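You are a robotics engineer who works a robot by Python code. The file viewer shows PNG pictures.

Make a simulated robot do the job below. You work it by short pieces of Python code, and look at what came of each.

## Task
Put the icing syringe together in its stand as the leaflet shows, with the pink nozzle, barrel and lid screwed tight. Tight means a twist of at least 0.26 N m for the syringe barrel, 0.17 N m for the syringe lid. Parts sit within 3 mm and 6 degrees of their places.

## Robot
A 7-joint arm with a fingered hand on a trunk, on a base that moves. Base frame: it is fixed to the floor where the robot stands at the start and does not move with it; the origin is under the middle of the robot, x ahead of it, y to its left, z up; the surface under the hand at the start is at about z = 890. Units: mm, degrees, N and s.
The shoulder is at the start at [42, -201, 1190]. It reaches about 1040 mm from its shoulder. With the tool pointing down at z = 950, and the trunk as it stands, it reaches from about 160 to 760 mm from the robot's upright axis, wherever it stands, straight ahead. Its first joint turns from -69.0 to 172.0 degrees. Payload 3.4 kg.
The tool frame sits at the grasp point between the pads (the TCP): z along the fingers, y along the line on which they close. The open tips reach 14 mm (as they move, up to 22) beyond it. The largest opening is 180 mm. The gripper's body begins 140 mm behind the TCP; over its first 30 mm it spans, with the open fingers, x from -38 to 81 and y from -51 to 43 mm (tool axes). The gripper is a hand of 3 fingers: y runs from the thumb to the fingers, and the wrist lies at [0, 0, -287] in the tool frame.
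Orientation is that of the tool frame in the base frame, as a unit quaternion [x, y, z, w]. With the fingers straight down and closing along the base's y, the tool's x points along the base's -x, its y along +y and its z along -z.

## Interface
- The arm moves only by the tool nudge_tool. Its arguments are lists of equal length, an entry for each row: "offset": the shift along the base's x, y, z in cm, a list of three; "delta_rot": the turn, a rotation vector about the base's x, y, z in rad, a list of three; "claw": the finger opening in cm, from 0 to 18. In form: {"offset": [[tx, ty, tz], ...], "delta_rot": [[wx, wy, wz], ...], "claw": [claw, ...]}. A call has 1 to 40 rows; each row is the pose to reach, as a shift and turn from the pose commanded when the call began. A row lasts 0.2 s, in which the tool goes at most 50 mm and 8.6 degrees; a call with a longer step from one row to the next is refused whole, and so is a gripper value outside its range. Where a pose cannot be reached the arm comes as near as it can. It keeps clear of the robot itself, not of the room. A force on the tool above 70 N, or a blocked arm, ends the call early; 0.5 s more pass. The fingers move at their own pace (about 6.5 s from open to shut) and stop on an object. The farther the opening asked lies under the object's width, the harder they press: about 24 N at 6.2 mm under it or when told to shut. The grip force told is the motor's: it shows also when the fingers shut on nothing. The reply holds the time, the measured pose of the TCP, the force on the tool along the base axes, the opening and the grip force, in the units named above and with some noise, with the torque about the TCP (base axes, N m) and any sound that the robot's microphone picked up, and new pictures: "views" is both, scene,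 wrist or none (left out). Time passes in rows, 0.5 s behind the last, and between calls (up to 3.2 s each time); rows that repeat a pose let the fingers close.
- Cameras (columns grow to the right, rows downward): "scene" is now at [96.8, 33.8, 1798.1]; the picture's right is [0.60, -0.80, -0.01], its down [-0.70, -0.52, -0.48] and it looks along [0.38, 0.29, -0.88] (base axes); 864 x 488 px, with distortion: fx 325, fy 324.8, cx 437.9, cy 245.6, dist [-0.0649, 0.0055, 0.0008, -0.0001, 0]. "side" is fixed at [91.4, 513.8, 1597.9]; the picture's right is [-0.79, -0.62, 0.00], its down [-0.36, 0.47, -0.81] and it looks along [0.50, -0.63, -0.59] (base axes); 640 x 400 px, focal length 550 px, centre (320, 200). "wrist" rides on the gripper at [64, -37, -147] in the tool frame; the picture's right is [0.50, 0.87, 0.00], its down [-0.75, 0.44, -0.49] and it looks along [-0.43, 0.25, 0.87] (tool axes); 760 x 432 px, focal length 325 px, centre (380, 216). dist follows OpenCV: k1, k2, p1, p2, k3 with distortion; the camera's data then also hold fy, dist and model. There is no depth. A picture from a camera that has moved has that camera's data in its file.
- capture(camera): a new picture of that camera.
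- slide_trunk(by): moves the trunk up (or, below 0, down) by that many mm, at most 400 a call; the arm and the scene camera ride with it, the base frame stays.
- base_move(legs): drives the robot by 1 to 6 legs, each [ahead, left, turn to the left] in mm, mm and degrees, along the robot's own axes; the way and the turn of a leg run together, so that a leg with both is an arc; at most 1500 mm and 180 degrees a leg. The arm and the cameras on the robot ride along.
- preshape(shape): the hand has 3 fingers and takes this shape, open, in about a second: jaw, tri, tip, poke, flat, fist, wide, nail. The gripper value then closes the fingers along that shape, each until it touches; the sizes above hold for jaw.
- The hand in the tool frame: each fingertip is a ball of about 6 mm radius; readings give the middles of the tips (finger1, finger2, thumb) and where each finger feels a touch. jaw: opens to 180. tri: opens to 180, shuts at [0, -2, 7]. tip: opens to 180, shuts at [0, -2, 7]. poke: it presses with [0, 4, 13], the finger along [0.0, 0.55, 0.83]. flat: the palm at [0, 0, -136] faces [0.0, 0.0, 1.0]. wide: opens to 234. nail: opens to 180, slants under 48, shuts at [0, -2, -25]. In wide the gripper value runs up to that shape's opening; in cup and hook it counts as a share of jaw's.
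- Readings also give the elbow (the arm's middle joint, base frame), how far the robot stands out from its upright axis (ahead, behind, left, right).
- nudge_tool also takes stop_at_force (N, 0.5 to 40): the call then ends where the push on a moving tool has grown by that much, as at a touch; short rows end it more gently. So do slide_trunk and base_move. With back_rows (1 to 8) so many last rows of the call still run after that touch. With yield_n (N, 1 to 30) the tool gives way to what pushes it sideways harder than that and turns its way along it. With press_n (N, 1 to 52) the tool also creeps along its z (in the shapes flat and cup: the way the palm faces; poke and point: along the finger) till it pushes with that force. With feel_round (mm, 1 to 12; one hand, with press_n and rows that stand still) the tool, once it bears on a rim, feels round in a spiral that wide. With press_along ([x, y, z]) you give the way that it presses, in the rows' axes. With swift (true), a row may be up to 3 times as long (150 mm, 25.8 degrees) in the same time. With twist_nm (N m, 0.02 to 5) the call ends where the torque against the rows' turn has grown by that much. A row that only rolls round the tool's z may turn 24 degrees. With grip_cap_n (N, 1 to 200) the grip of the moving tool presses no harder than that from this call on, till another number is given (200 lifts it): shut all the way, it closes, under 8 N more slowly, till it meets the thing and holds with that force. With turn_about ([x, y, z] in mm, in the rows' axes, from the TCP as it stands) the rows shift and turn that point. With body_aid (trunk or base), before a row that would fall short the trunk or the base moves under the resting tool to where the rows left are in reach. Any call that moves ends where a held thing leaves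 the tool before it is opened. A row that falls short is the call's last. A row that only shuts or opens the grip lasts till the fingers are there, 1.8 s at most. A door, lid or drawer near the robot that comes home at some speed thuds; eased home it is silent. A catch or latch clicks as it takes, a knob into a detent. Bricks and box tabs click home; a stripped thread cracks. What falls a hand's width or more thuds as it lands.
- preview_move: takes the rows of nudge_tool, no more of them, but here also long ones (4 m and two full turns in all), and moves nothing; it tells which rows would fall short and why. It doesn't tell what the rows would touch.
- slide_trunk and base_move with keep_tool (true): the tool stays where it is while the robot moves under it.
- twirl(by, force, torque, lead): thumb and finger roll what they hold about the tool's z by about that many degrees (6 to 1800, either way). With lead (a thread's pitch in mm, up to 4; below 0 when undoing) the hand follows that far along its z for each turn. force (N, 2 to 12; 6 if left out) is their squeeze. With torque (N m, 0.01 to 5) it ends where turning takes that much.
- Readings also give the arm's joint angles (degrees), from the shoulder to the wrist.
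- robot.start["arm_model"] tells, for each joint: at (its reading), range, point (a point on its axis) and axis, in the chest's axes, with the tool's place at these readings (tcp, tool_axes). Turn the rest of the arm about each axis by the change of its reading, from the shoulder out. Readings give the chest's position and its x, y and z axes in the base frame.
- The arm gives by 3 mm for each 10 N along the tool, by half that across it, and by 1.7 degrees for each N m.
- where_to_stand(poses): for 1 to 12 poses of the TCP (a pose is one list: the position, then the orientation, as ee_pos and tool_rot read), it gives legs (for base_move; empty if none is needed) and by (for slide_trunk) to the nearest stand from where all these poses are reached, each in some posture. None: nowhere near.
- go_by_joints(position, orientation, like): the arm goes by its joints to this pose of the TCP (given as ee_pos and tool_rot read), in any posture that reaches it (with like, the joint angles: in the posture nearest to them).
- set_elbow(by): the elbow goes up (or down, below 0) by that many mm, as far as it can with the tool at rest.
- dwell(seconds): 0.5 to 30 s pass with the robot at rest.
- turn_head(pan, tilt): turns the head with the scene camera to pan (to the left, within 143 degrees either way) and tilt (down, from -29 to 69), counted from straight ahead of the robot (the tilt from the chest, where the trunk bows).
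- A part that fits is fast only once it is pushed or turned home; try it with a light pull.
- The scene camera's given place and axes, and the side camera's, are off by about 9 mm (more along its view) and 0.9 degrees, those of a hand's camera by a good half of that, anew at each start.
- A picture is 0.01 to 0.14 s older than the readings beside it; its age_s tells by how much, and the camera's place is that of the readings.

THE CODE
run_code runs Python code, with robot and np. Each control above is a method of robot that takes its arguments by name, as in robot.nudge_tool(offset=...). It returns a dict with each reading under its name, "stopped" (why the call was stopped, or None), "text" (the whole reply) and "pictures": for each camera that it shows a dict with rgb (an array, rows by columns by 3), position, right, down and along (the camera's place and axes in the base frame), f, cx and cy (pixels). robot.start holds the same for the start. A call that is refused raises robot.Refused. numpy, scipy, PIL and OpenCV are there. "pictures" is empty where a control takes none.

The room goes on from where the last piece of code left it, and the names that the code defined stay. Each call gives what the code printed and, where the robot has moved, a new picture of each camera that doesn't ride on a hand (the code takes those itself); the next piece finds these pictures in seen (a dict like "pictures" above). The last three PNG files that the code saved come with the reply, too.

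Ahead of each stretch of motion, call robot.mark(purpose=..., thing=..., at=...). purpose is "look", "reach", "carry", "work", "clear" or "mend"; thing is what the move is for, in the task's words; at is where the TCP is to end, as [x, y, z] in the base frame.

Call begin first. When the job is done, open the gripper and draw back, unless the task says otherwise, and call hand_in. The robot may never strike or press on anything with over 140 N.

Request:
begin()

```text
The code runs in /workdir/runs/start0.
t: 0.0
ee_pos: [411.4, -326.0, 1242.2]
tool_rot: [0.001, 1.0, 0.002, -0.001]
ft_force: [0.5, -0.7, 0.2]
moment: [0.02, -0.01, 0.0]
width: 179.9
grip_force: 0.1
shape: jaw
fingertips: [[83.7, 47.9, 6.3], [-82.4, 48.3, 7.0], [-0.6, -96.4, 7.5]]
joint angles: [1.7, 135.5, 18.4, 95.3, -43.3, 96.4, 106.8]
elbow: [85.2, -464.4, 1470.6]
trunk travel left (down, up): [-297.0, 245.0]
robot x, y, heading: [1.4, 3.0, 0.0]
stands out: [503.0, 255.0, 238.0, 553.0]
chest position: [24.6, -6.5, 1190.7]
chest axes: [[0.9971, 0.0004, -0.0766], [0.0, 1.0, 0.005], [0.0766, -0.005, 0.9971]]
head pan, tilt: [36.9, 61.3]
at 0 s; pictures: scene, side
```

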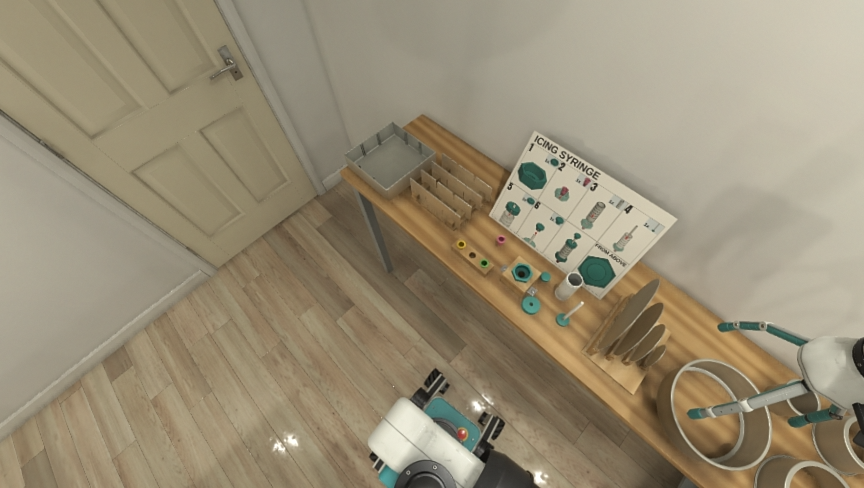

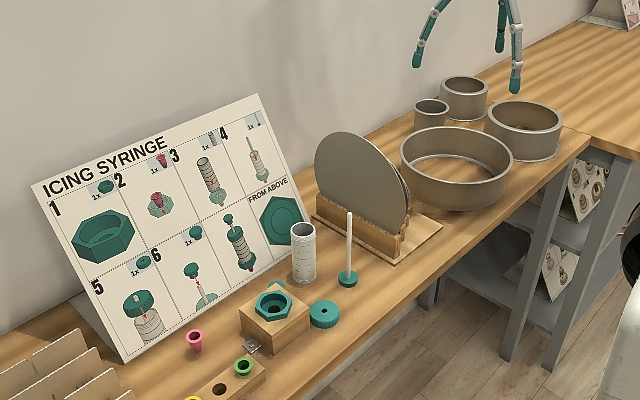

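```python
import cv2, json
from PIL import Image
print(robot.start.keys())
print(robot.start['text'])
print(robot.start['arm_model'])
P={}
for c in ['scene','side','wrist']:
    r=robot.capture(camera=c)
    P[c]=r['pictures'][c]
    print(c,{k:v for k,v in P[c].items() if k!='rgb'})
def crop(p,box,s,name):
    im=p['rgb'] if isinstance(p,dict) else p
    x0,y0,x1,y1=box
    o=cv2.resize(np.ascontiguousarray(im[y0:y1,x0:x1]),None,fx=s,fy=s,interpolation=cv2.INTER_CUBIC)
    Image.fromarray(o).save(name)
crop(P['side'],(20,80,340,370),4,'a.png')
crop(P['side'],(160,200,400,400),5,'b.png')
crop(P['scene'],(440,120,690,340),5,'c.png')
```

```text
dict_keys(['stopped', 'text', 't', 'ee_pos', 'tool_rot', 'ft_force', 'moment', 'width', 'grip_force', 'shape', 'fingertips', 'joint angles', 'elbow', 'trunk travel left (down, up)', 'robot x, y, heading', 'stands out', 'chest position', 'chest axes', 'head pan, tilt', 'pictures', 'arm_model'])
t: 0.0
ee_pos: [411.4, -326.0, 1242.2]
tool_rot: [0.001, 1.0, 0.002, -0.001]
ft_force: [0.5, -0.7, 0.2]
moment: [0.02, -0.01, 0.0]
width: 179.9
grip_force: 0.1
shape: jaw
fingertips: [[83.7, 47.9, 6.3], [-82.4, 48.3, 7.0], [-0.6, -96.4, 7.5]]
joint angles: [1.7, 135.5, 18.4, 95.3, -43.3, 96.4, 106.8]
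elbow: [85.2, -464.4, 1470.6]
trunk travel left (down, up): [-297.0, 245.0]
robot x, y, heading: [1.4, 3.0, 0.0]
stands out: [503.0, 255.0, 238.0, 553.0]
chest position: [24.6, -6.5, 1190.7]
chest axes: [[0.9971, 0.0004, -0.0766], [0.0, 1.0, 0.005], [0.0766, -0.005, 0.9971]]
head pan, tilt: [36.9, 61.3]
{'at': [1.66, 135.53, 18.36, 95.27, -43.3, 96.38, 106.83], 'range': [[-66.0, 170.0], [-23.0, 147.0], [-147.0, 147.0], [2.0, 144.0], [-164.0, 164.0], [-115.0, 115.0], [-172.0, 172.0]], 'point': [[17.5, -120.1, 1.1], [17.4, -195.0, 1.4], [14.9, -275.5, 84.2], [39.1, -456.0, 285.2], [148.0, -444.8, 329.5], [355.9, -311.6, 371.4], [360.2, -312.1, 316.6]], 'axis': [[-0.0004, -1.0, 0.005], [-0.9995, 0.0002, -0.031], [-0.0224, -0.697, 0.7167], [-0.3351, 0.6807, 0.6515], [0.94, 0.2887, 0.1819], [-0.2879, 0.9572, -0.0311], [0.0775, -0.0091, -0.9969]], 'slides': [False, False, False, False, False, False, False], 'tcp': [378.2, -314.2, 85.1], 'tool_axes': [[-0.997, 0.0001, -0.0775], [0.0008, 1.0, -0.009], [0.0775, -0.0091, -0.9969]]}
scene {'position': array([  96.8,   33.8, 1798.1]), 'right': array([ 0.5999, -0.8   , -0.0052]), 'down': array([-0.7029, -0.524 , -0.481 ]), 'along': array([ 0.3821,  0.2922, -0.8767]), 'f': 325.0, 'cx': 437.9, 'cy': 245.6, 'fy': 324.8, 'dist': array([-0.0649,  0.0055,  0.0008, -0.0001,  0.    ]), 'model': 'radial', 'age_s': 0.035}
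side {'position': array([  91.4,  513.8, 1597.9]), 'right': array([-0.7877, -0.616 ,  0.    ]), 'down': array([-0.3648,  0.4665, -0.8058]), 'along': array([ 0.4964, -0.6348, -0.5922]), 'f': 549.5, 'cx': 320.0, 'cy': 200.0, 'age_s': 0.043}
wrist {'position': array([ 347.1, -363.1, 1390. ]), 'right': array([-0.4987,  0.8668,  0.0009]), 'down': array([0.7553, 0.434 , 0.491 ]), 'along': array([ 0.4252,  0.2456, -0.8712]), 'f': 325.0, 'cx': 380.0, 'cy': 216.0, 'age_s': 0.018}
at 0 s; pictures: a.png, b.png, c.png
```

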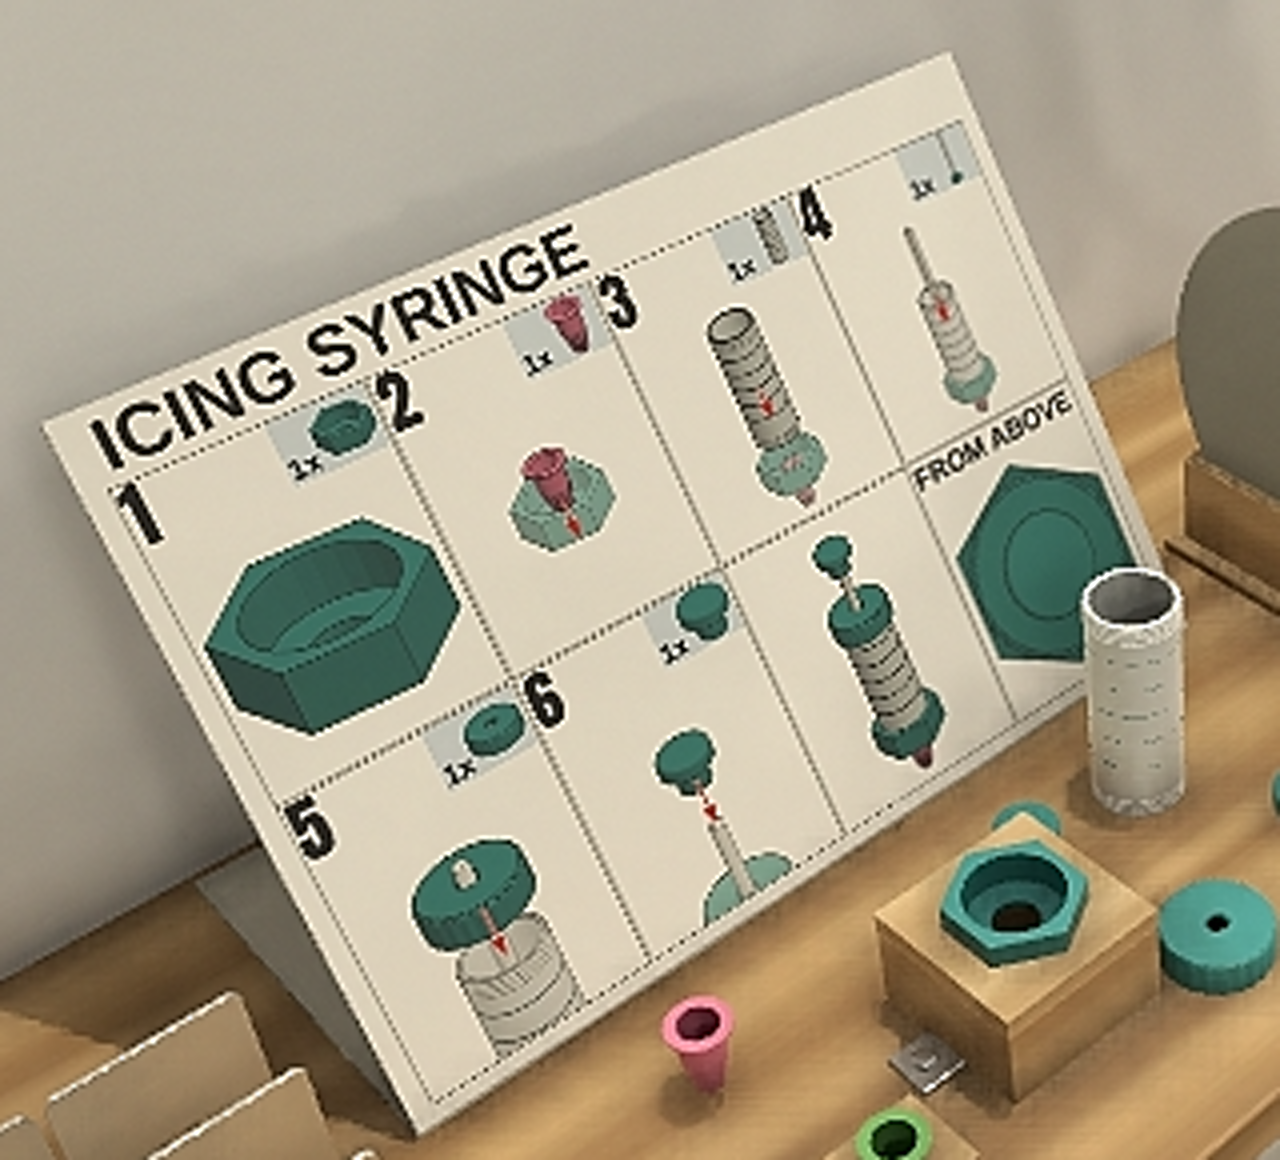

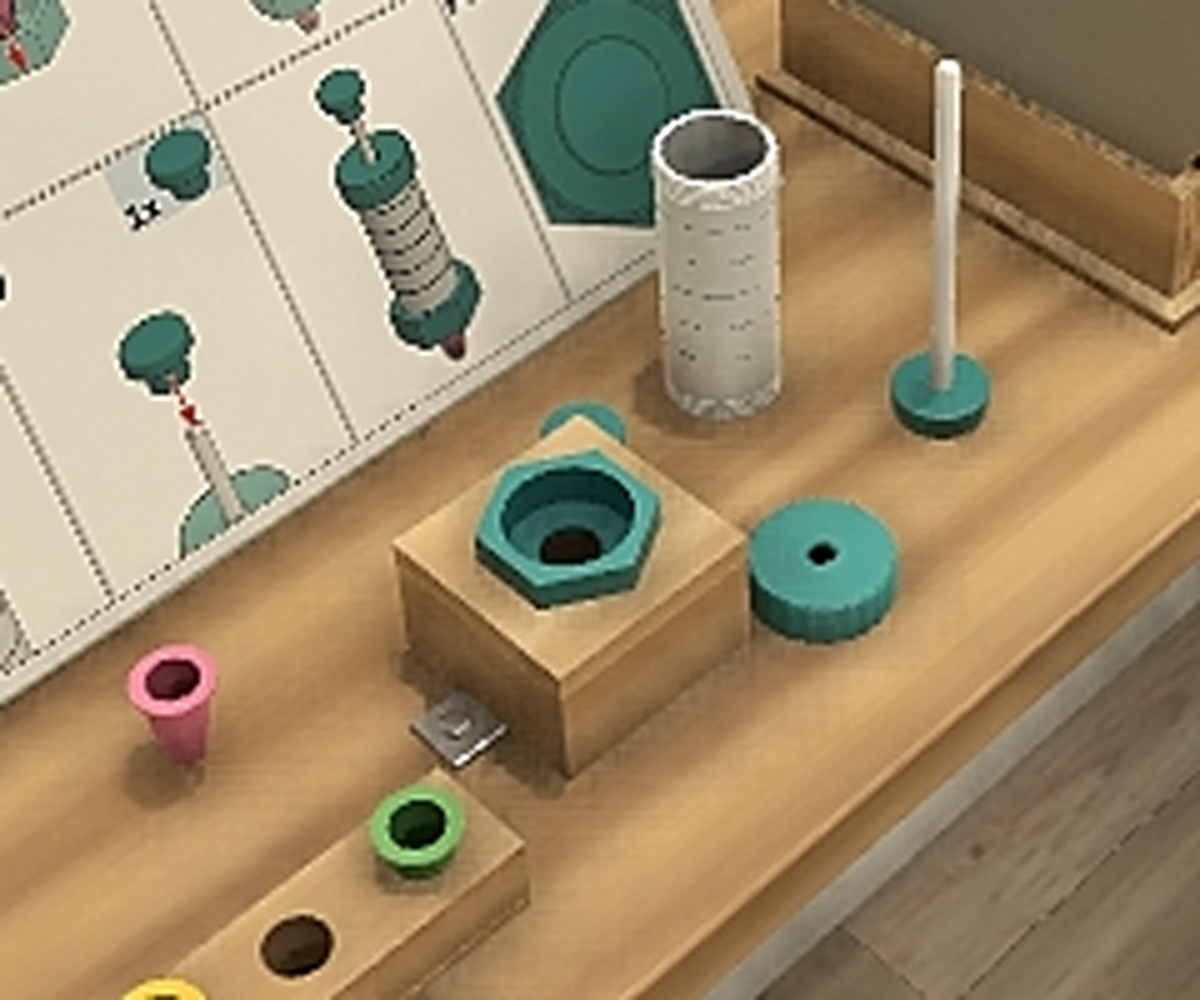

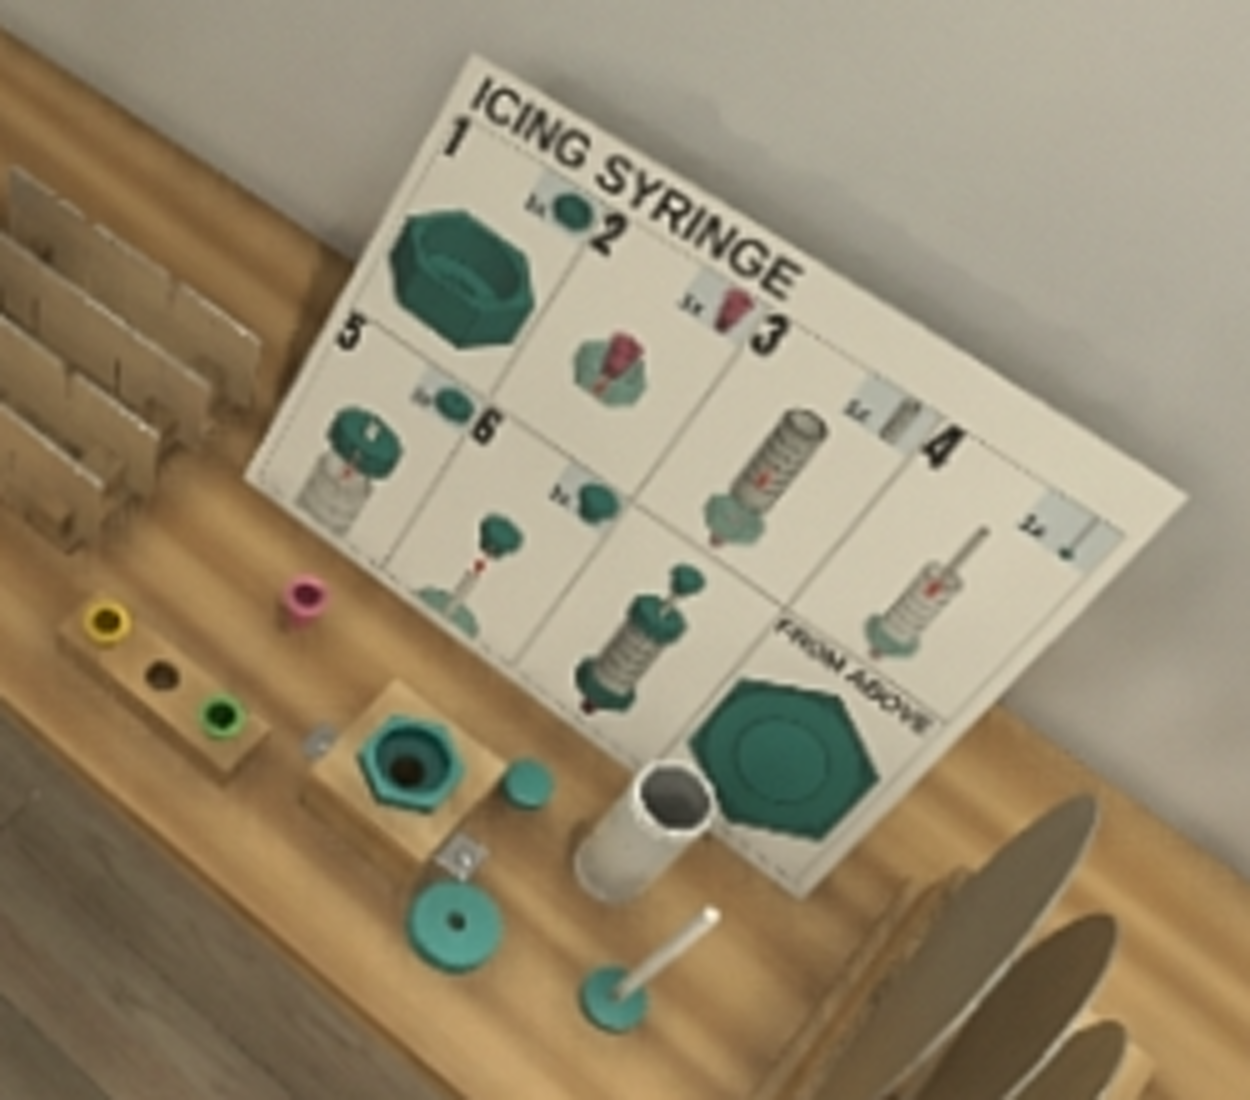

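```python
from scipy.spatial.transform import Rotation as Rot
from scipy.optimize import least_squares
np.set_printoptions(precision=2,suppress=True,linewidth=160)
def avgcap(c,n=6):
    ps=[robot.capture(camera=c)['pictures'][c] for i in range(n)]
    p=dict(ps[-1]); p['rgb']=np.mean([q['rgb'].astype(float) for q in ps],0).round().astype(np.uint8)
    for k in ['position','right','down','along']:
        p[k]=np.mean([q[k] for q in ps],0)
    return p
P0={c:avgcap(c) for c in ['scene','side','wrist']}
def ray(p,uv):
    u,v=uv
    if 'dist' in p:
        K=np.array([[p['f'],0,p['cx']],[0,p.get('fy',p['f']),p['cy']],[0,0,1]])
        x,y=cv2.undistortPoints(np.array([[[u,v]]],float),K,np.array(p['dist']))[0,0]
    else:
        x=(u-p['cx'])/p['f'];y=(v-p['cy'])/p['f']
    d=x*p['right']+y*p['down']+p['along']
    return np.array(p['position'],float),d/np.linalg.norm(d)
def proj(p,X):
    X=np.asarray(X,float)-p['position']
    z=X@p['along'];x=X@p['right']/z;y=X@p['down']/z
    if 'dist' in p:
        k1,k2,p1,p2,k3=p['dist'];r2=x*x+y*y;k=1+k1*r2+k2*r2*r2+k3*r2**3
        x,y=x*k+2*p1*x*y+p2*(r2+2*x*x),y*k+p1*(r2+2*y*y)+2*p2*x*y
    return np.stack([p['cx']+p['f']*x,p['cy']+p.get('fy',p['f'])*y],-1)
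def tri(obs):
    A=np.zeros((3,3));b=np.zeros(3);rs=[]
    for p,uv in obs:
        o,d=ray(p,uv);M=np.eye(3)-np.outer(d,d);A+=M;b+=M@o;rs.append((o,M))
    X=np.linalg.solve(A,b)
    return X,np.array([np.linalg.norm(M@(X-o)) for o,M in rs])
def onz(p,uv,z):
    o,d=ray(p,uv);return o+d*(z-o[2])/d[2]
sb=lambda x,y:(160+x/5-.4,200+y/5-.4)
sc=lambda x,y:(440+x/5-.4,120+y/5-.4)
sa=lambda x,y:(20+x/4-.375,80+y/4-.375)
pts={'nozzle':(sb(173,679),sc(306,596)),'green':(sb(418,824),sc(222,715)),'hole':(sb(297,945),sc(162,676)),
'ring':(sb(567,514),sc(413,760)),'barrel':(sb(715,147),sc(675,795)),'rodtop':(sb(949,66),sc(711,913)),'piston':(sb(941,386),sc(616,996)),
'lid':(sb(823,553),sc(457,921)),'knob':(sb(584,432),sc(529,782)),'screw':(sb(457,720),sc(321,741)),
'st1':(sb(393,546),sc(394,680)),'st2':(sb(562,680),sc(312,769)),'st3':(sb(749,541),sc(424,860)),'st4':(sb(580,415),sc(505,768)),
'leafTL':(sa(42,424),sc(473,53)),'leafTR':(sa(949,52),sc(1190,494)),'leafBL':(sa(418,1135),sc(245,475))}
for k,(a,b) in pts.items():
    print(k,*tri([(P0['side'],a),(P0['scene'],b)]))
Image.fromarray(P0['wrist']['rgb']).save('a.png')
crop(P0['side'],(230,200,370,360),7,'b.png')
crop(P0['scene'],(490,230,600,335),10,'c.png')
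```

```text
nozzle [613.28 183.11 908.67] [8.52 8.52]
green [507.39 179.2  917.46] [8.6 8.6]
hole [513.19 225.29 905.05] [8.99 8.99]
ring [541.82  71.49 936.28] [7.26 7.26]
barrel [582.94 -56.44 987.11] [6.76 6.76]
rodtop [ 508.62  -93.33 1034.72] [5.26 5.26]
piston [509.51 -94.97 885.29] [7.11 7.11]
lid [490.6    1.66 892.32] [7.69 7.69]
knob [593.29   9.16 893.  ] [7.92 7.92]
screw [545.28 125.99 884.32] [8.16 8.16]
st1 [587.85 107.61 921.96] [7.98 7.98]
st2 [505.68 116.6  924.98] [8.75 8.75]
st3 [495.97  35.69 924.63] [8.5 8.5]
st4 [577.19  25.8  923.37] [6.72 6.72]
leafTL [ 847.01  253.98 1139.32] [8.68 8.68]
leafTR [ 796.89 -182.24 1139.3 ] [6.56 6.56]
leafBL [689.71 272.22 870.84] [10.98 10.98]
at 0 s; pictures: a.png, b.png, c.png
```

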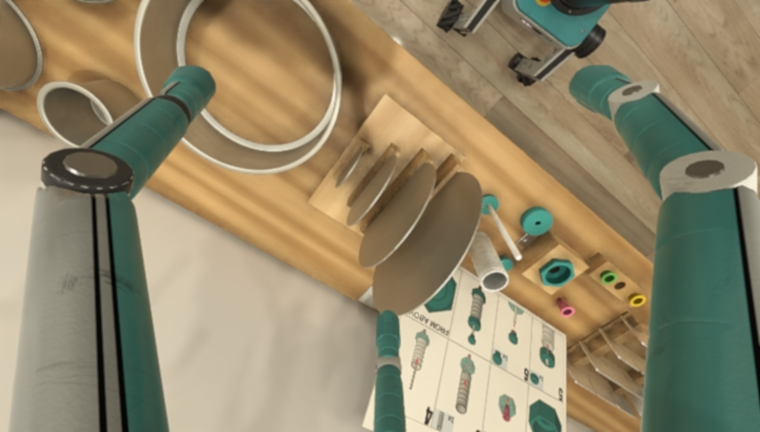

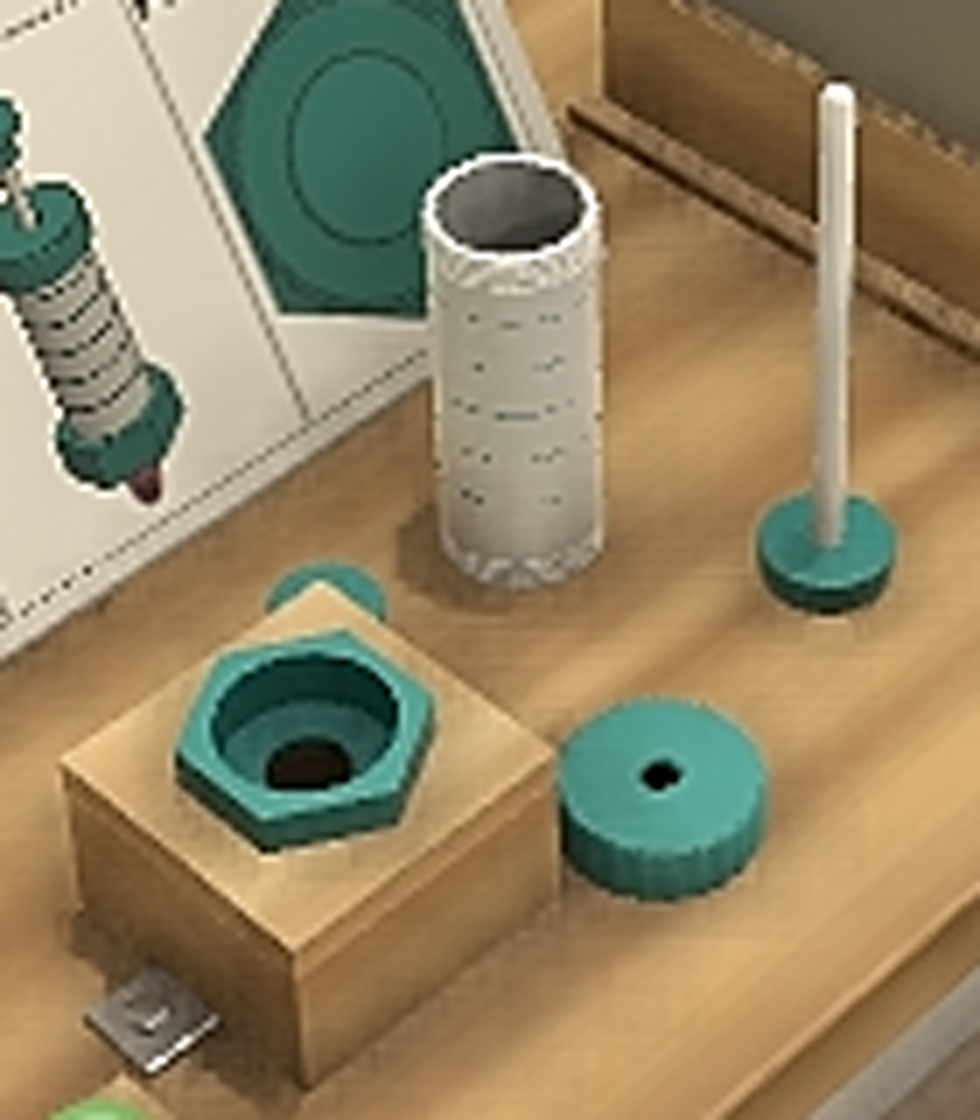

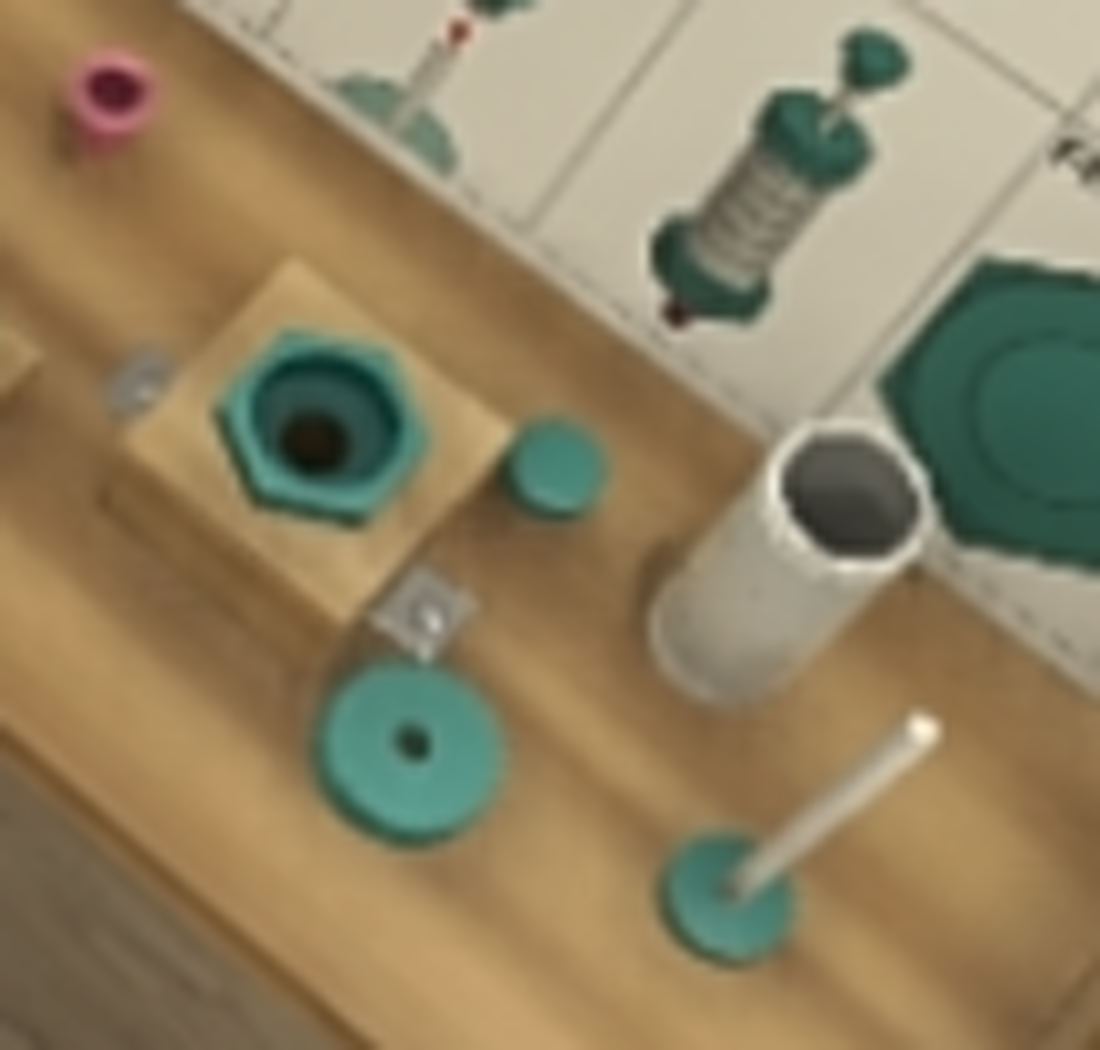

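```python
def gcrop(p,box,s,name=None,marks=None,step=10):
    im=p['rgb'] if isinstance(p,dict) else p
    x0,y0,x1,y1=box
    o=cv2.resize(np.ascontiguousarray(im[y0:y1,x0:x1]),None,fx=s,fy=s,interpolation=cv2.INTER_CUBIC)
    for x in range((x0//step+1)*step,x1,step):
        X=int((x-x0+.5)*s);cv2.line(o,(X,0),(X,8),(255,0,0),1);cv2.putText(o,str(x),(X-12,20),0,.4,(255,0,0),1)
    for y in range((y0//step+1)*step,y1,step):
        Y=int((y-y0+.5)*s);cv2.line(o,(0,Y),(8,Y),(255,0,0),1);cv2.putText(o,str(y),(10,Y+4),0,.4,(255,0,0),1)
    if marks is not None:
        for m in marks:
            m=np.atleast_2d(m)
            for u,v in m:
                cv2.circle(o,(int(round(((u-x0+.5)*s-.5)*16)),int(round(((v-y0+.5)*s-.5)*16))),16 if len(m)>3 else 48,(255,0,0),-1,cv2.LINE_AA,4)
    if name: Image.fromarray(o).save(name)
    return o
def tips(r):
    R=Rot.from_quat(r['tool_rot']);return R.apply(np.array(r['fingertips']))+np.array(r['ee_pos'])
S0=robot.start
T=tips(S0);print(T)
gcrop(P0['side'],(400,0,540,110),8,'a.png',[proj(P0['side'],T)])
gcrop(P0['scene'],(670,300,864,450),6,'b.png',[proj(P0['scene'],T)])
gcrop(P0['wrist'],(140,40,680,360),2.5,'c.png',[proj(P0['wrist'],T)],20)
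r=robot.preview_move(offset=[[20,51,-10],[20,51,-32]],delta_rot=[[0,0,1.5],[0,0,1.5]],claw=[5,5]);print(r['text'])
print(robot.capture(camera='wrist').keys())
```

```text
[[ 327.78 -277.91 1236.26]
 [ 493.88 -277.84 1235.23]
 [ 411.79 -422.37 1234.31]]
would fall short: row 1, 2 (row 1: joint 2 at its end (1 is at the shoulder); short by 301.0 mm and 46.0 degrees; another posture of the arm reaches the last pose; with body_aid the robot looks for a place from which the rows are in reach)
fingertips at the last pose, as now bent (base frame): [[556.0, 105.0, 916.0], [568.0, 271.0, 916.0], [705.0, 178.0, 916.0]]
dict_keys(['stopped', 'text', 'taken', 'pictures'])
at 0 s; pictures: scene, side, a.png, b.png, c.png
```

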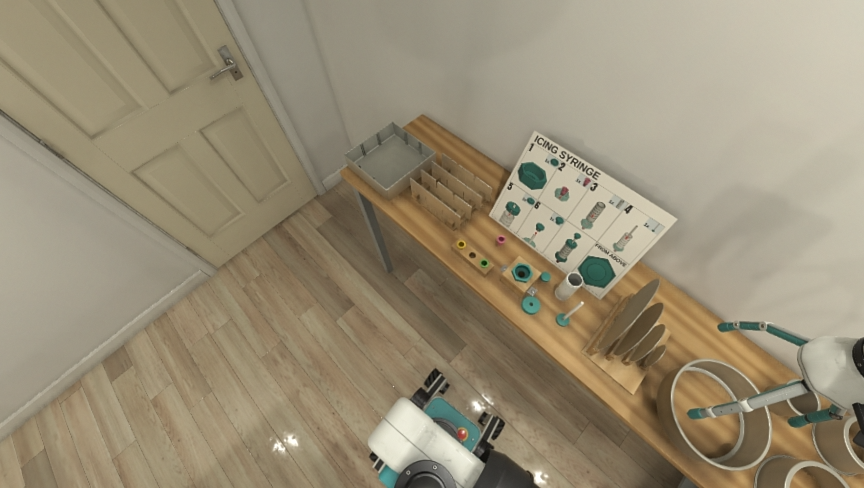

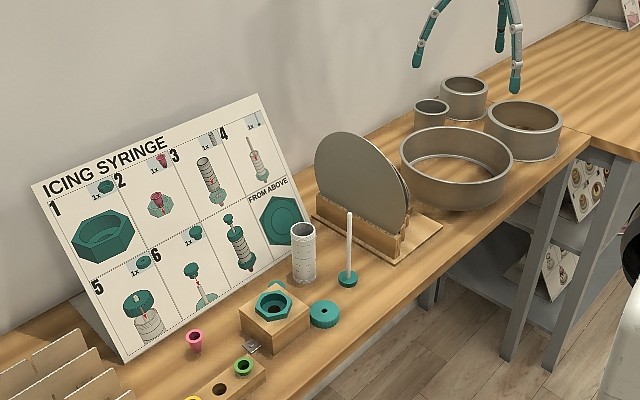

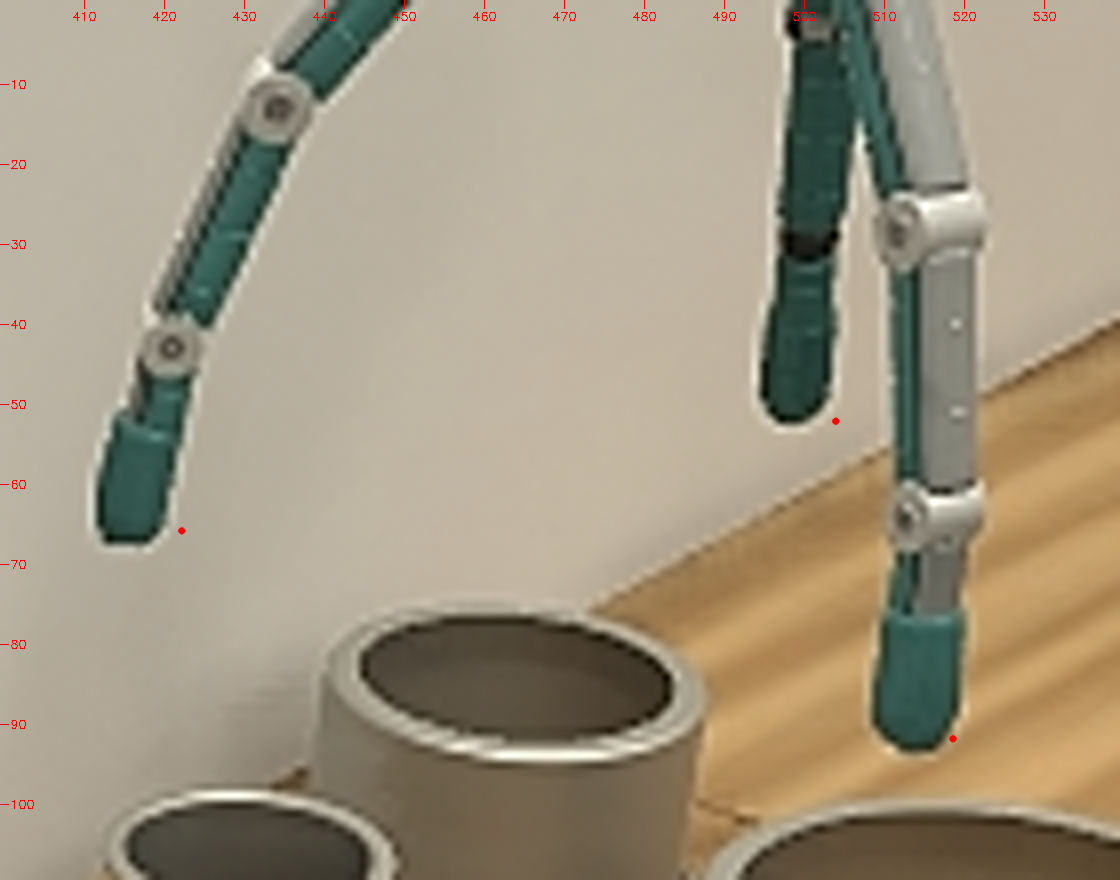

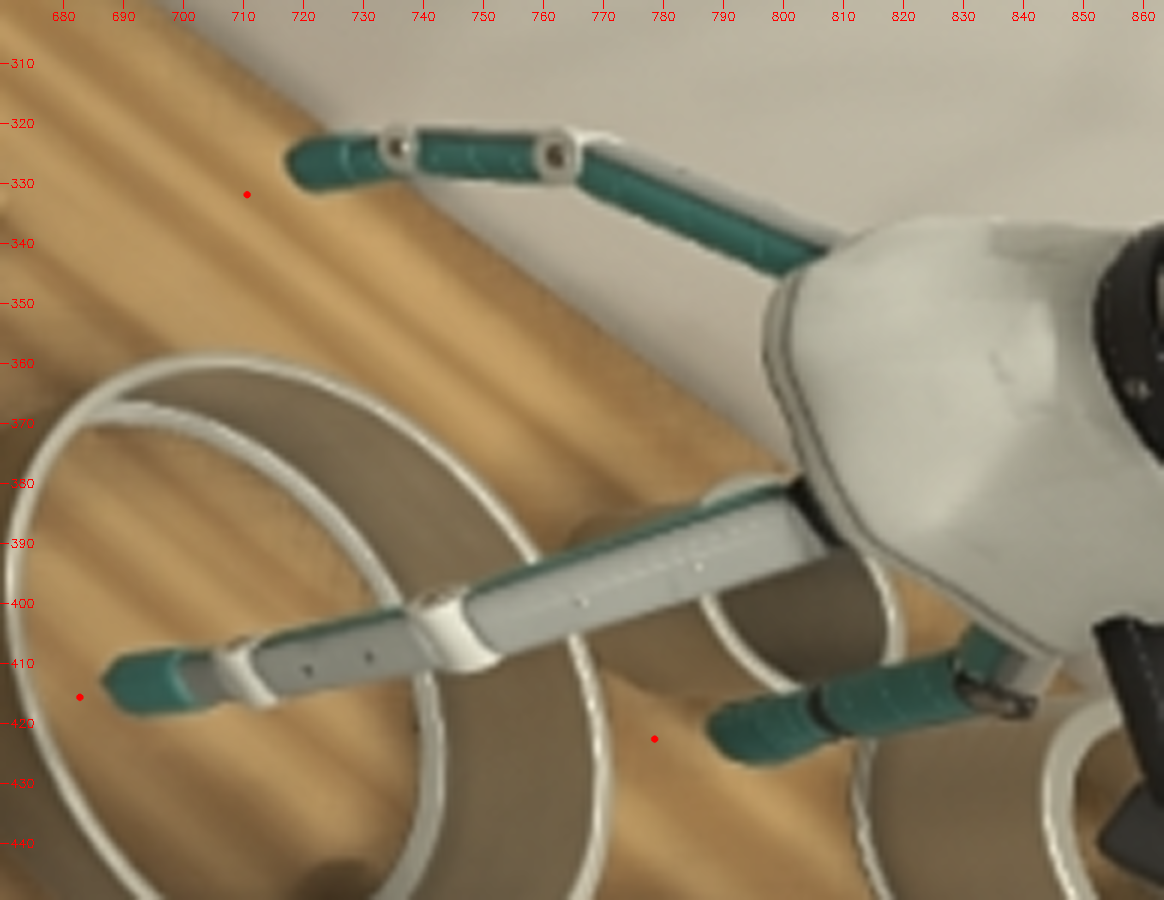

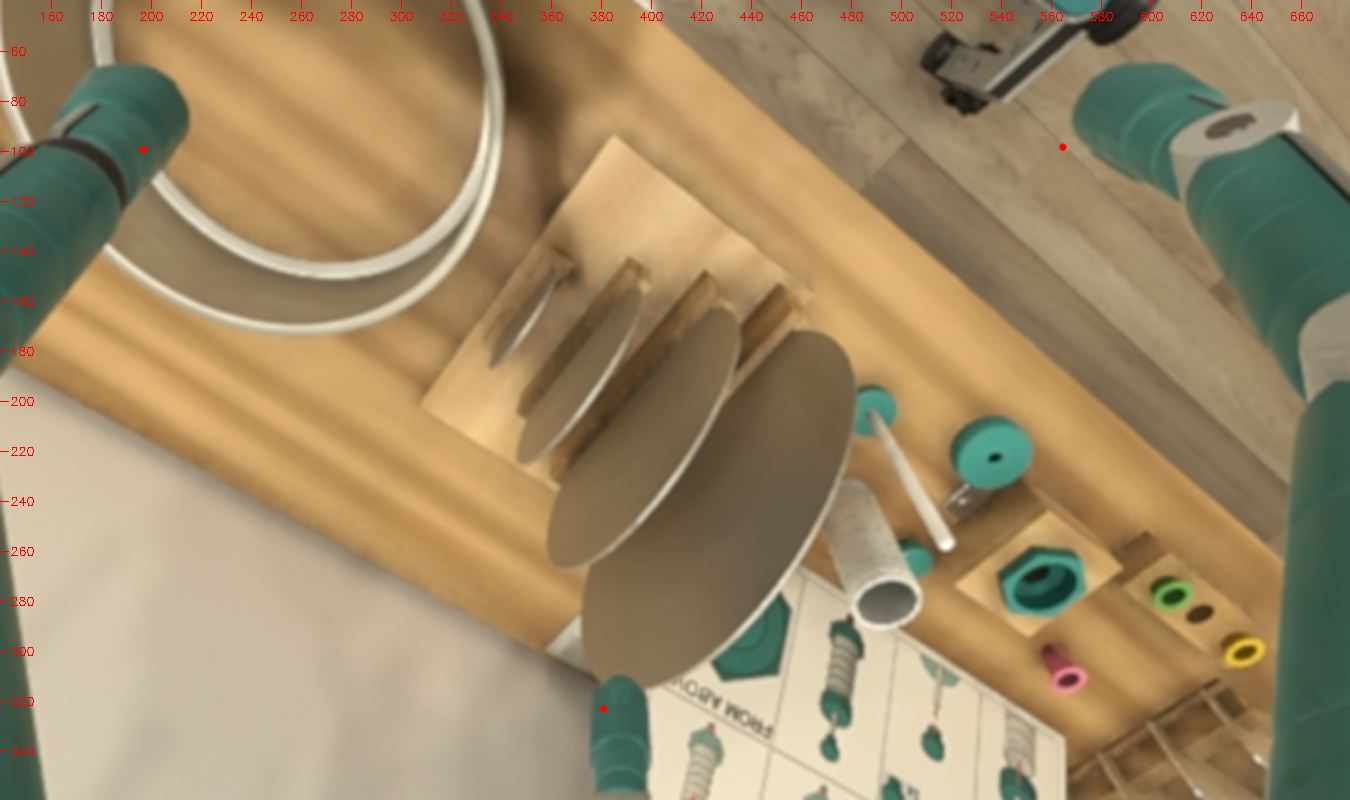

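```python
R0=Rot.from_quat([0,1,0,0])
def RY(yaw): return Rot.from_euler('z',yaw,degrees=True)*R0
poses=[[613,183,920,*RY(90).as_quat()],[613,183,1020,*RY(90).as_quat()],[542,71,960,*RY(120).as_quat()],[542,71,1230,*RY(120).as_quat()],[509,-94,1230,*RY(120).as_quat()],[490,0,900,*RY(120).as_quat()],[583,-56,1100,*RY(120).as_quat()]]
print(robot.where_to_stand(poses=[[float(x) for x in p] for p in poses])['text'])
AM=robot.start['arm_model']
def fk(q,chest=None,full=False):
    R=np.eye(3);t=np.zeros(3);js=[]
    for i in range(7):
        a=np.array(AM['axis'][i]);a/=np.linalg.norm(a);p=np.array(AM['point'][i])
        js.append(R@p+t)
        Ri=Rot.from_rotvec(a*np.radians(q[i]-AM['at'][i])).as_matrix()
        t=R@(p-Ri@p)+t;R=R@Ri
    cp,ca=chest if chest else (np.array(S0['chest position']),np.array(S0['chest axes']).T)
    X=ca@(R@np.array(AM['tcp'])+t)+cp;Rt=ca@R@np.array(AM['tool_axes']).T
    if full: return X,Rt,[ca@j+cp for j in js]
    return X,Rt
lo,hi=np.array(AM['range']).T
def ik(X,Rg,q0,chest=None,w=.02):
    def f(q):
        x,R=fk(q,chest)
        return np.r_[x-X,300*Rot.from_matrix(R@Rg.as_matrix().T).as_rotvec(),w*(q-q0)]
    s=least_squares(f,np.clip(q0,lo+.1,hi-.1),bounds=(lo,hi));return s.x,np.linalg.norm(s.fun[:6])
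for dz in [0,200]:
  for dy in [0,250]:
    ch=(np.array(S0['chest position'])+[0,dy,dz],np.array(S0['chest axes']).T)
    print('dz',dz,'dy',dy)
    for p in poses:
        q,e=ik(np.array(p[:3]),Rot.from_quat(p[3:]),np.array(AM['at']),ch)
        print(p[:3],q.round(),round(e,1),fk(q,ch,True)[2][3].round())
for tgt in [(613,183,1020),(542,71,1100),(542,71,1230),(500,-50,1200),(480,-150,1200)]:
  for yaw in [0,60,120]:
    r=robot.preview_move(offset=[list((np.array(tgt)-S0['ee_pos'])/10)],delta_rot=[[0,0,np.radians(yaw)]],claw=[5]);print(tgt,yaw,r['text'].split('\n')[0])
```

```text
legs: [[75.0, 75.0, 0.0]]
by: 0.0
dz 0 dy 0
[613, 183, 920] [-66. 147.  67.  99. -72.  52.  59.] 202.5 [ 365. -386. 1292.]
[613, 183, 1020] [-66. 147.  77.  96. -71.  62.  60.] 192.8 [ 364. -385. 1298.]
[542, 71, 960] [-66. 147.  72. 100. -73.  69.  33.] 98.7 [ 365. -385. 1295.]
[542, 71, 1230] [-51. 147.  85.  89. -59.  88.  28.] 120.2 [ 324. -384. 1380.]
[509, -94, 1230] [-50. 147.  85.  80. -62. 108.  21.] 9.6 [ 321. -384. 1385.]
[490, 0, 900] [-66. 147.  65. 105. -76.  67.  36.] 46.2 [ 365. -387. 1291.]
[583, -56, 1100] [-65. 147.  87.  82. -73.  96.  20.] 34.1 [ 361. -384. 1308.]
dz 0 dy 250
[613, 183, 920] [-66. 147.  63.  86. -71.  70.  46.] 41.1 [ 365. -137. 1290.]
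[613, 183, 1020] [-66. 147.  76.  81. -73.  85.  46.] 33.7 [ 364. -135. 1297.]
[542, 71, 960] [-46. 143.  40.  96. -59.  66.   8.] 0.0 [ 306. -165. 1374.]
[542, 71, 1230] [-33. 147.  52.  75. -49.  98.   0.] 0.0 [ 261. -140. 1446.]
[509, -94, 1230] [-21. 134.  37.  77. -53. 101. -16.] 0.0 [ 184. -217. 1431.]
[490, 0, 900] [-44. 133.  31. 106. -68.  61.   8.] 0.0 [ 264. -223. 1351.]
[583, -56, 1100] [-36. 138.  36.  78. -53.  85. -13.] 0.0 [ 254. -197. 1400.]
dz 200 dy 0
[613, 183, 920] [-66. 147.  48. 103. -73.  33.  56.] 265.2 [ 365. -391. 1483.]
[613, 183, 1020] [-66. 147.  57. 101. -73.  42.  58.] 226.8 [ 366. -389. 1487.]
[542, 71, 960] [-66. 147.  49. 105. -77.  42.  31.] 151.6 [ 365. -391. 1483.]
[542, 71, 1230] [-66. 147.  81.  97. -72.  77.  33.] 95.8 [ 364. -385. 1500.]
[509, -94, 1230] [-47. 147.  55.  97. -59.  77.  21.] 0.0 [ 318. -389. 1584.]
[490, 0, 900] [-66. 147.  40. 108. -81.  37.  33.] 123.0 [ 365. -394. 1479.]
[583, -56, 1100] [-66. 147.  61.  91. -72.  68.  21.] 38.6 [ 366. -388. 1489.]
dz 200 dy 250
[613, 183, 920] [-66. 147.  38.  93. -68.  39.  43.] 110.1 [ 365. -145. 1478.]
[613, 183, 1020] [-66. 147.  50.  90. -70.  54.  45.] 66.5 [ 365. -141. 1484.]
[542, 71, 960] [-66. 147.  36.  92. -70.  48.  13.] 4.4 [ 364. -145. 1478.]
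[542, 71, 1230] [-41. 143.  42.  93. -55.  74.   6.] 0.0 [ 286. -165. 1599.]
[509, -94, 1230] [-29. 125.  29.  95. -62.  79.  -9.] 0.0 [ 195. -257. 1570.]
[490, 0, 900] [-66. 144.  23.  97. -72.  36.  11.] 0.0 [ 351. -169. 1469.]
[583, -56, 1100] [-51. 135.  33.  85. -61.  64.  -9.] 0.0 [ 293. -210. 1529.]
(613, 183, 1020) 0 would fall short: row 1 (row 1: joint 2 at its end (1 is at the shoulder); short by 299.0 mm and 0.0 degrees; another posture of the arm reaches the last pose; with body_aid the robot looks for a place from which the rows are in reach)
(613, 183, 1020) 60 would fall short: row 1 (row 1: joint 2 at its end (1 is at the shoulder); short by 299.0 mm and 30.0 degrees; another posture of the arm reaches the last pose; with body_aid the robot looks for a place from which the rows are in reach)
(613, 183, 1020) 120 would fall short: row 1 (row 1: joint 2 at its end (1 is at the shoulder); short by 299.0 mm and 61.0 degrees; another posture of the arm reaches the last pose; with body_aid the robot looks for a place from which the rows are in reach)
(542, 71, 1100) 0 would fall short: row 1 (row 1: joint 2 at its end (1 is at the shoulder); short by 158.0 mm and 0.0 degrees; another posture of the arm reaches the last pose; with body_aid the robot looks for a place from which the rows are in reach)
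(542, 71, 1100) 60 would fall short: row 1 (row 1: joint 2 at its end (1 is at the shoulder); short by 158.0 mm and 21.0 degrees; another posture of the arm reaches the last pose; with body_aid the robot looks for a place from which the rows are in reach)
(542, 71, 1100) 120 would fall short: row 1 (row 1: joint 2 at its end (1 is at the shoulder); short by 164.0 mm and 45.0 degrees; another posture of the arm reaches the last pose; with body_aid the robot looks for a place from which the rows are in reach)
(542, 71, 1230) 0 would fall short: row 1 (row 1: joint 2 at its end (1 is at the shoulder); short by 176.0 mm and 1.0 degrees; another posture of the arm reaches the last pose; with body_aid the robot looks for a place from which the rows are in reach)
(542, 71, 1230) 60 would fall short: row 1 (row 1: joint 2 at its end (1 is at the shoulder); short by 176.0 mm and 25.0 degrees; another posture of the arm reaches the last pose; with body_aid the robot looks for a place from which the rows are in reach)
(542, 71, 1230) 120 would fall short: row 1 (row 1: joint 2 at its end (1 is at the shoulder); short by 181.0 mm and 52.0 degrees; another posture of the arm reaches the last pose; with body_aid the robot looks for a place from which the rows are in reach)
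(500, -50, 1200) 0 would fall short: row 1 (row 1: joint 2 at its end (1 is at the shoulder); short by 38.0 mm and 0.0 degrees; another posture of the arm reaches the last pose; with body_aid the robot looks for a place from which the rows are in reach)
(500, -50, 1200) 60 would fall short: row 1 (row 1: joint 2 at its end (1 is at the shoulder); short by 39.0 mm and 8.0 degrees; another posture of the arm reaches the last pose; with body_aid the robot looks for a place from which the rows are in reach)
(500, -50, 1200) 120 would fall short: row 1 (row 1: joint 2 at its end (1 is at the shoulder); short by 40.0 mm and 17.0 degrees; another posture of the arm reaches the last pose; with body_aid the robot looks for a place from which the rows are in reach)
(480, -150, 1200) 0 every row is in reach
(480, -150, 1200) 60 every row is in reach
(480, -150, 1200) 120 every row is in reach
at 0 s; pictures: scene, side
```

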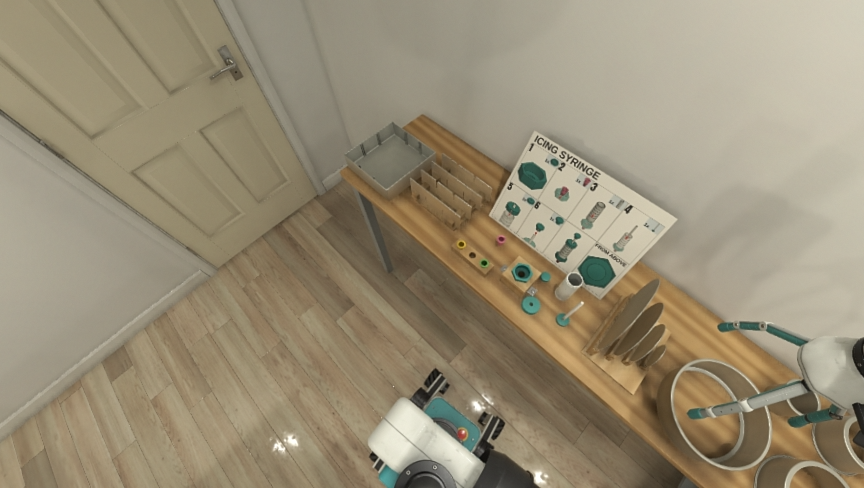

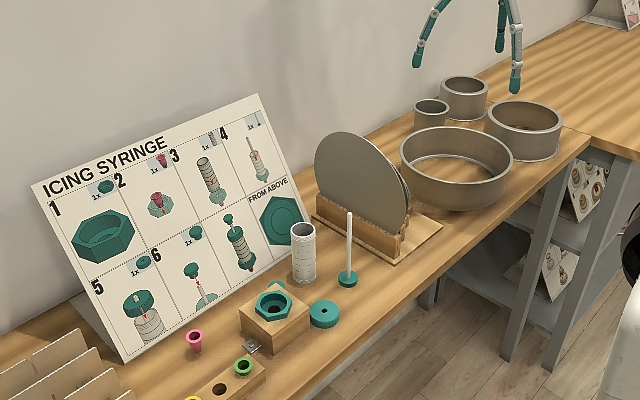

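```python
for turn in [30,40,50]:
  for dz in [0]:
    Rz=Rot.from_euler('z',turn,degrees=True).as_matrix()
    ch=(Rz@np.array(S0['chest position'])+[0,0,dz],Rz@np.array(S0['chest axes']).T)
    print('turn',turn,'dz',dz,Rz@np.array(S0['ee_pos']))
    for p in poses:
        q,e=ik(np.array(p[:3]),Rot.from_quat(p[3:]),np.array(AM['at']),ch)
        print(p[:3],q.round(),round(e,1),fk(q,ch,True)[2][3].round())
for uv in [(213,272),(320,196),(388,271),(435,372),(497,420),(372,460)]:
    print(uv,onz(P0['scene'],uv,0))
print(onz(P0['side'],(505,358),0),onz(P0['side'],(548,370),0))
print(tri([(P0['side'],(345,132)),(P0['scene'],(650,290))]))
```

```text
turn 30 dz 0 [ 519.28  -76.62 1242.2 ]
[613, 183, 920] [-66. 147.  59.  77. -69.  75.  67.] 2.6 [ 511. -153. 1288.]
[613, 183, 1020] [-62. 147.  66.  74. -68.  86.  66.] 0.0 [ 502. -157. 1317.]
[542, 71, 960] [-40. 139.  34. 103. -60.  64.  38.] 0.0 [ 456. -247. 1386.]
[542, 71, 1230] [-23. 144.  41.  83. -44.  95.  28.] 0.0 [ 390. -250. 1465.]
[509, -94, 1230] [ -4. 124.  32.  97. -53. 104.  24.] 0.0 [ 344. -393. 1410.]
[490, 0, 900] [-37. 130.  26. 118. -72.  59.  45.] 0.0 [ 446. -307. 1364.]
[583, -56, 1100] [-19. 125.  28.  97. -58.  86.  22.] 0.0 [ 393. -359. 1394.]
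turn 40 dz 0 [ 524.7    14.71 1242.2 ]
[613, 183, 920] [-48. 143.  29.  87. -54.  61.  64.] 0.0 [ 508. -122. 1362.]
[613, 183, 1020] [-39. 144.  30.  84. -49.  71.  61.] 0.0 [ 485. -138. 1401.]
[542, 71, 960] [-30. 126.  24. 109. -65.  68.  42.] 0.0 [ 477. -258. 1370.]
[542, 71, 1230] [-14. 134.  35.  89. -49.  98.  33.] 0.0 [ 419. -258. 1446.]
[509, -94, 1230] [ 11. 112.  25. 101. -59. 115.  32.] 0.0 [ 394. -390. 1352.]
[490, 0, 900] [-22. 115.  13. 123. -78.  66.  49.] 0.0 [ 462. -327. 1328.]
[583, -56, 1100] [ -0. 112.  16. 102. -66.  96.  27.] 0.0 [ 422. -371. 1339.]
turn 50 dz 0 [ 514.17  105.6  1242.2 ]
[613, 183, 920] [-39. 130.  21.  93. -60.  62.  68.] 0.0 [ 528. -130. 1358.]
[613, 183, 1020] [-29. 131.  22.  91. -55.  73.  66.] 0.0 [ 507. -148. 1391.]
[542, 71, 960] [-10. 111.  10. 114. -74.  77.  47.] 0.0 [ 498. -276. 1320.]
[542, 71, 1230] [ -2. 123.  27.  94. -54. 104.  38.] 0.0 [ 454. -259. 1410.]
[509, -94, 1230] [ 44. 119.  -8. 104. -57. 115.  29.] 0.0 [ 383. -385. 1351.]
[490, 0, 900] [-23.  76.  35. 128. -96. 102.  50.] 0.0 [ 465. -348. 1113.]
[583, -56, 1100] [ 35. 118. -22. 106. -64.  94.  25.] 0.0 [ 409. -366. 1349.]
(213, 272) [-110.68 1648.86    0.  ]
(320, 196) [ 704.99 1530.53    0.  ]
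(388, 271) [558.9  770.32   0.  ]
(435, 372) [266.73 191.81   0.  ]
(497, 420) [ 267.66 -192.07    0.  ]
(372, 460) [-234.34  187.7     0.  ]
[ 336.38 -859.43    0.  ] [ 199.08 -902.9     0.  ]
(array([ 591.86, -197.25, 1112.45]), array([1.46, 1.46]))
at 0 s; pictures: none, as the robot has not moved
```

```python
robot.mark(purpose="reach",thing="pink nozzle",at=[613,183,930])
r=robot.base_move(legs=[[0,0,38]]);print(r['text'])
LAST=r
V={'v0':dict(r=S0,**P0)}
def snap(name,r=None,cams=('scene','side','wrist'),n=4):
    V[name]=dict(r=r or LAST,**{c:avgcap(c,n) for c in cams});return V[name]
v=snap('v1')
print({k:x for k,x in v['wrist'].items() if k!='rgb'})
gcrop(v['wrist'],(0,0,760,432),2,'a.png',step=50)
```

```text
t: 2.3
ee_pos: [524.6, -2.6, 1241.1]
tool_rot: [-0.327, 0.945, 0.001, -0.001]
ft_force: [0.4, -0.1, 0.2]
moment: [-0.01, -0.01, 0.05]
width: 179.9
grip_force: 0.0
shape: jaw
fingertips: [[83.7, 47.9, 6.3], [-82.4, 48.3, 7.0], [-0.6, -96.4, 7.5]]
joint angles: [1.7, 135.5, 18.3, 95.3, -43.3, 96.4, 106.8]
elbow: [354.2, -311.3, 1470.4]
trunk travel left (down, up): [-297.0, 245.0]
robot x, y, heading: [2.1, 0.7, 38.0]
stands out: [503.0, 282.0, 257.0, 553.0]
chest position: [22.4, 11.2, 1191.5]
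chest axes: [[0.7832, 0.617, -0.0765], [-0.6185, 0.7857, 0.0049], [0.0631, 0.0435, 0.9971]]
head pan, tilt: [36.9, 61.3]
{'position': array([ 498.8,  -71.4, 1389.7]), 'right': array([-0.93,  0.37,  0.  ]), 'down': array([0.32, 0.81, 0.49]), 'along': array([ 0.18,  0.46, -0.87]), 'f': 325.0, 'cx': 380.0, 'cy': 216.0, 'age_s': 0.047}
at 2 s; pictures: scene, side, a.png
```

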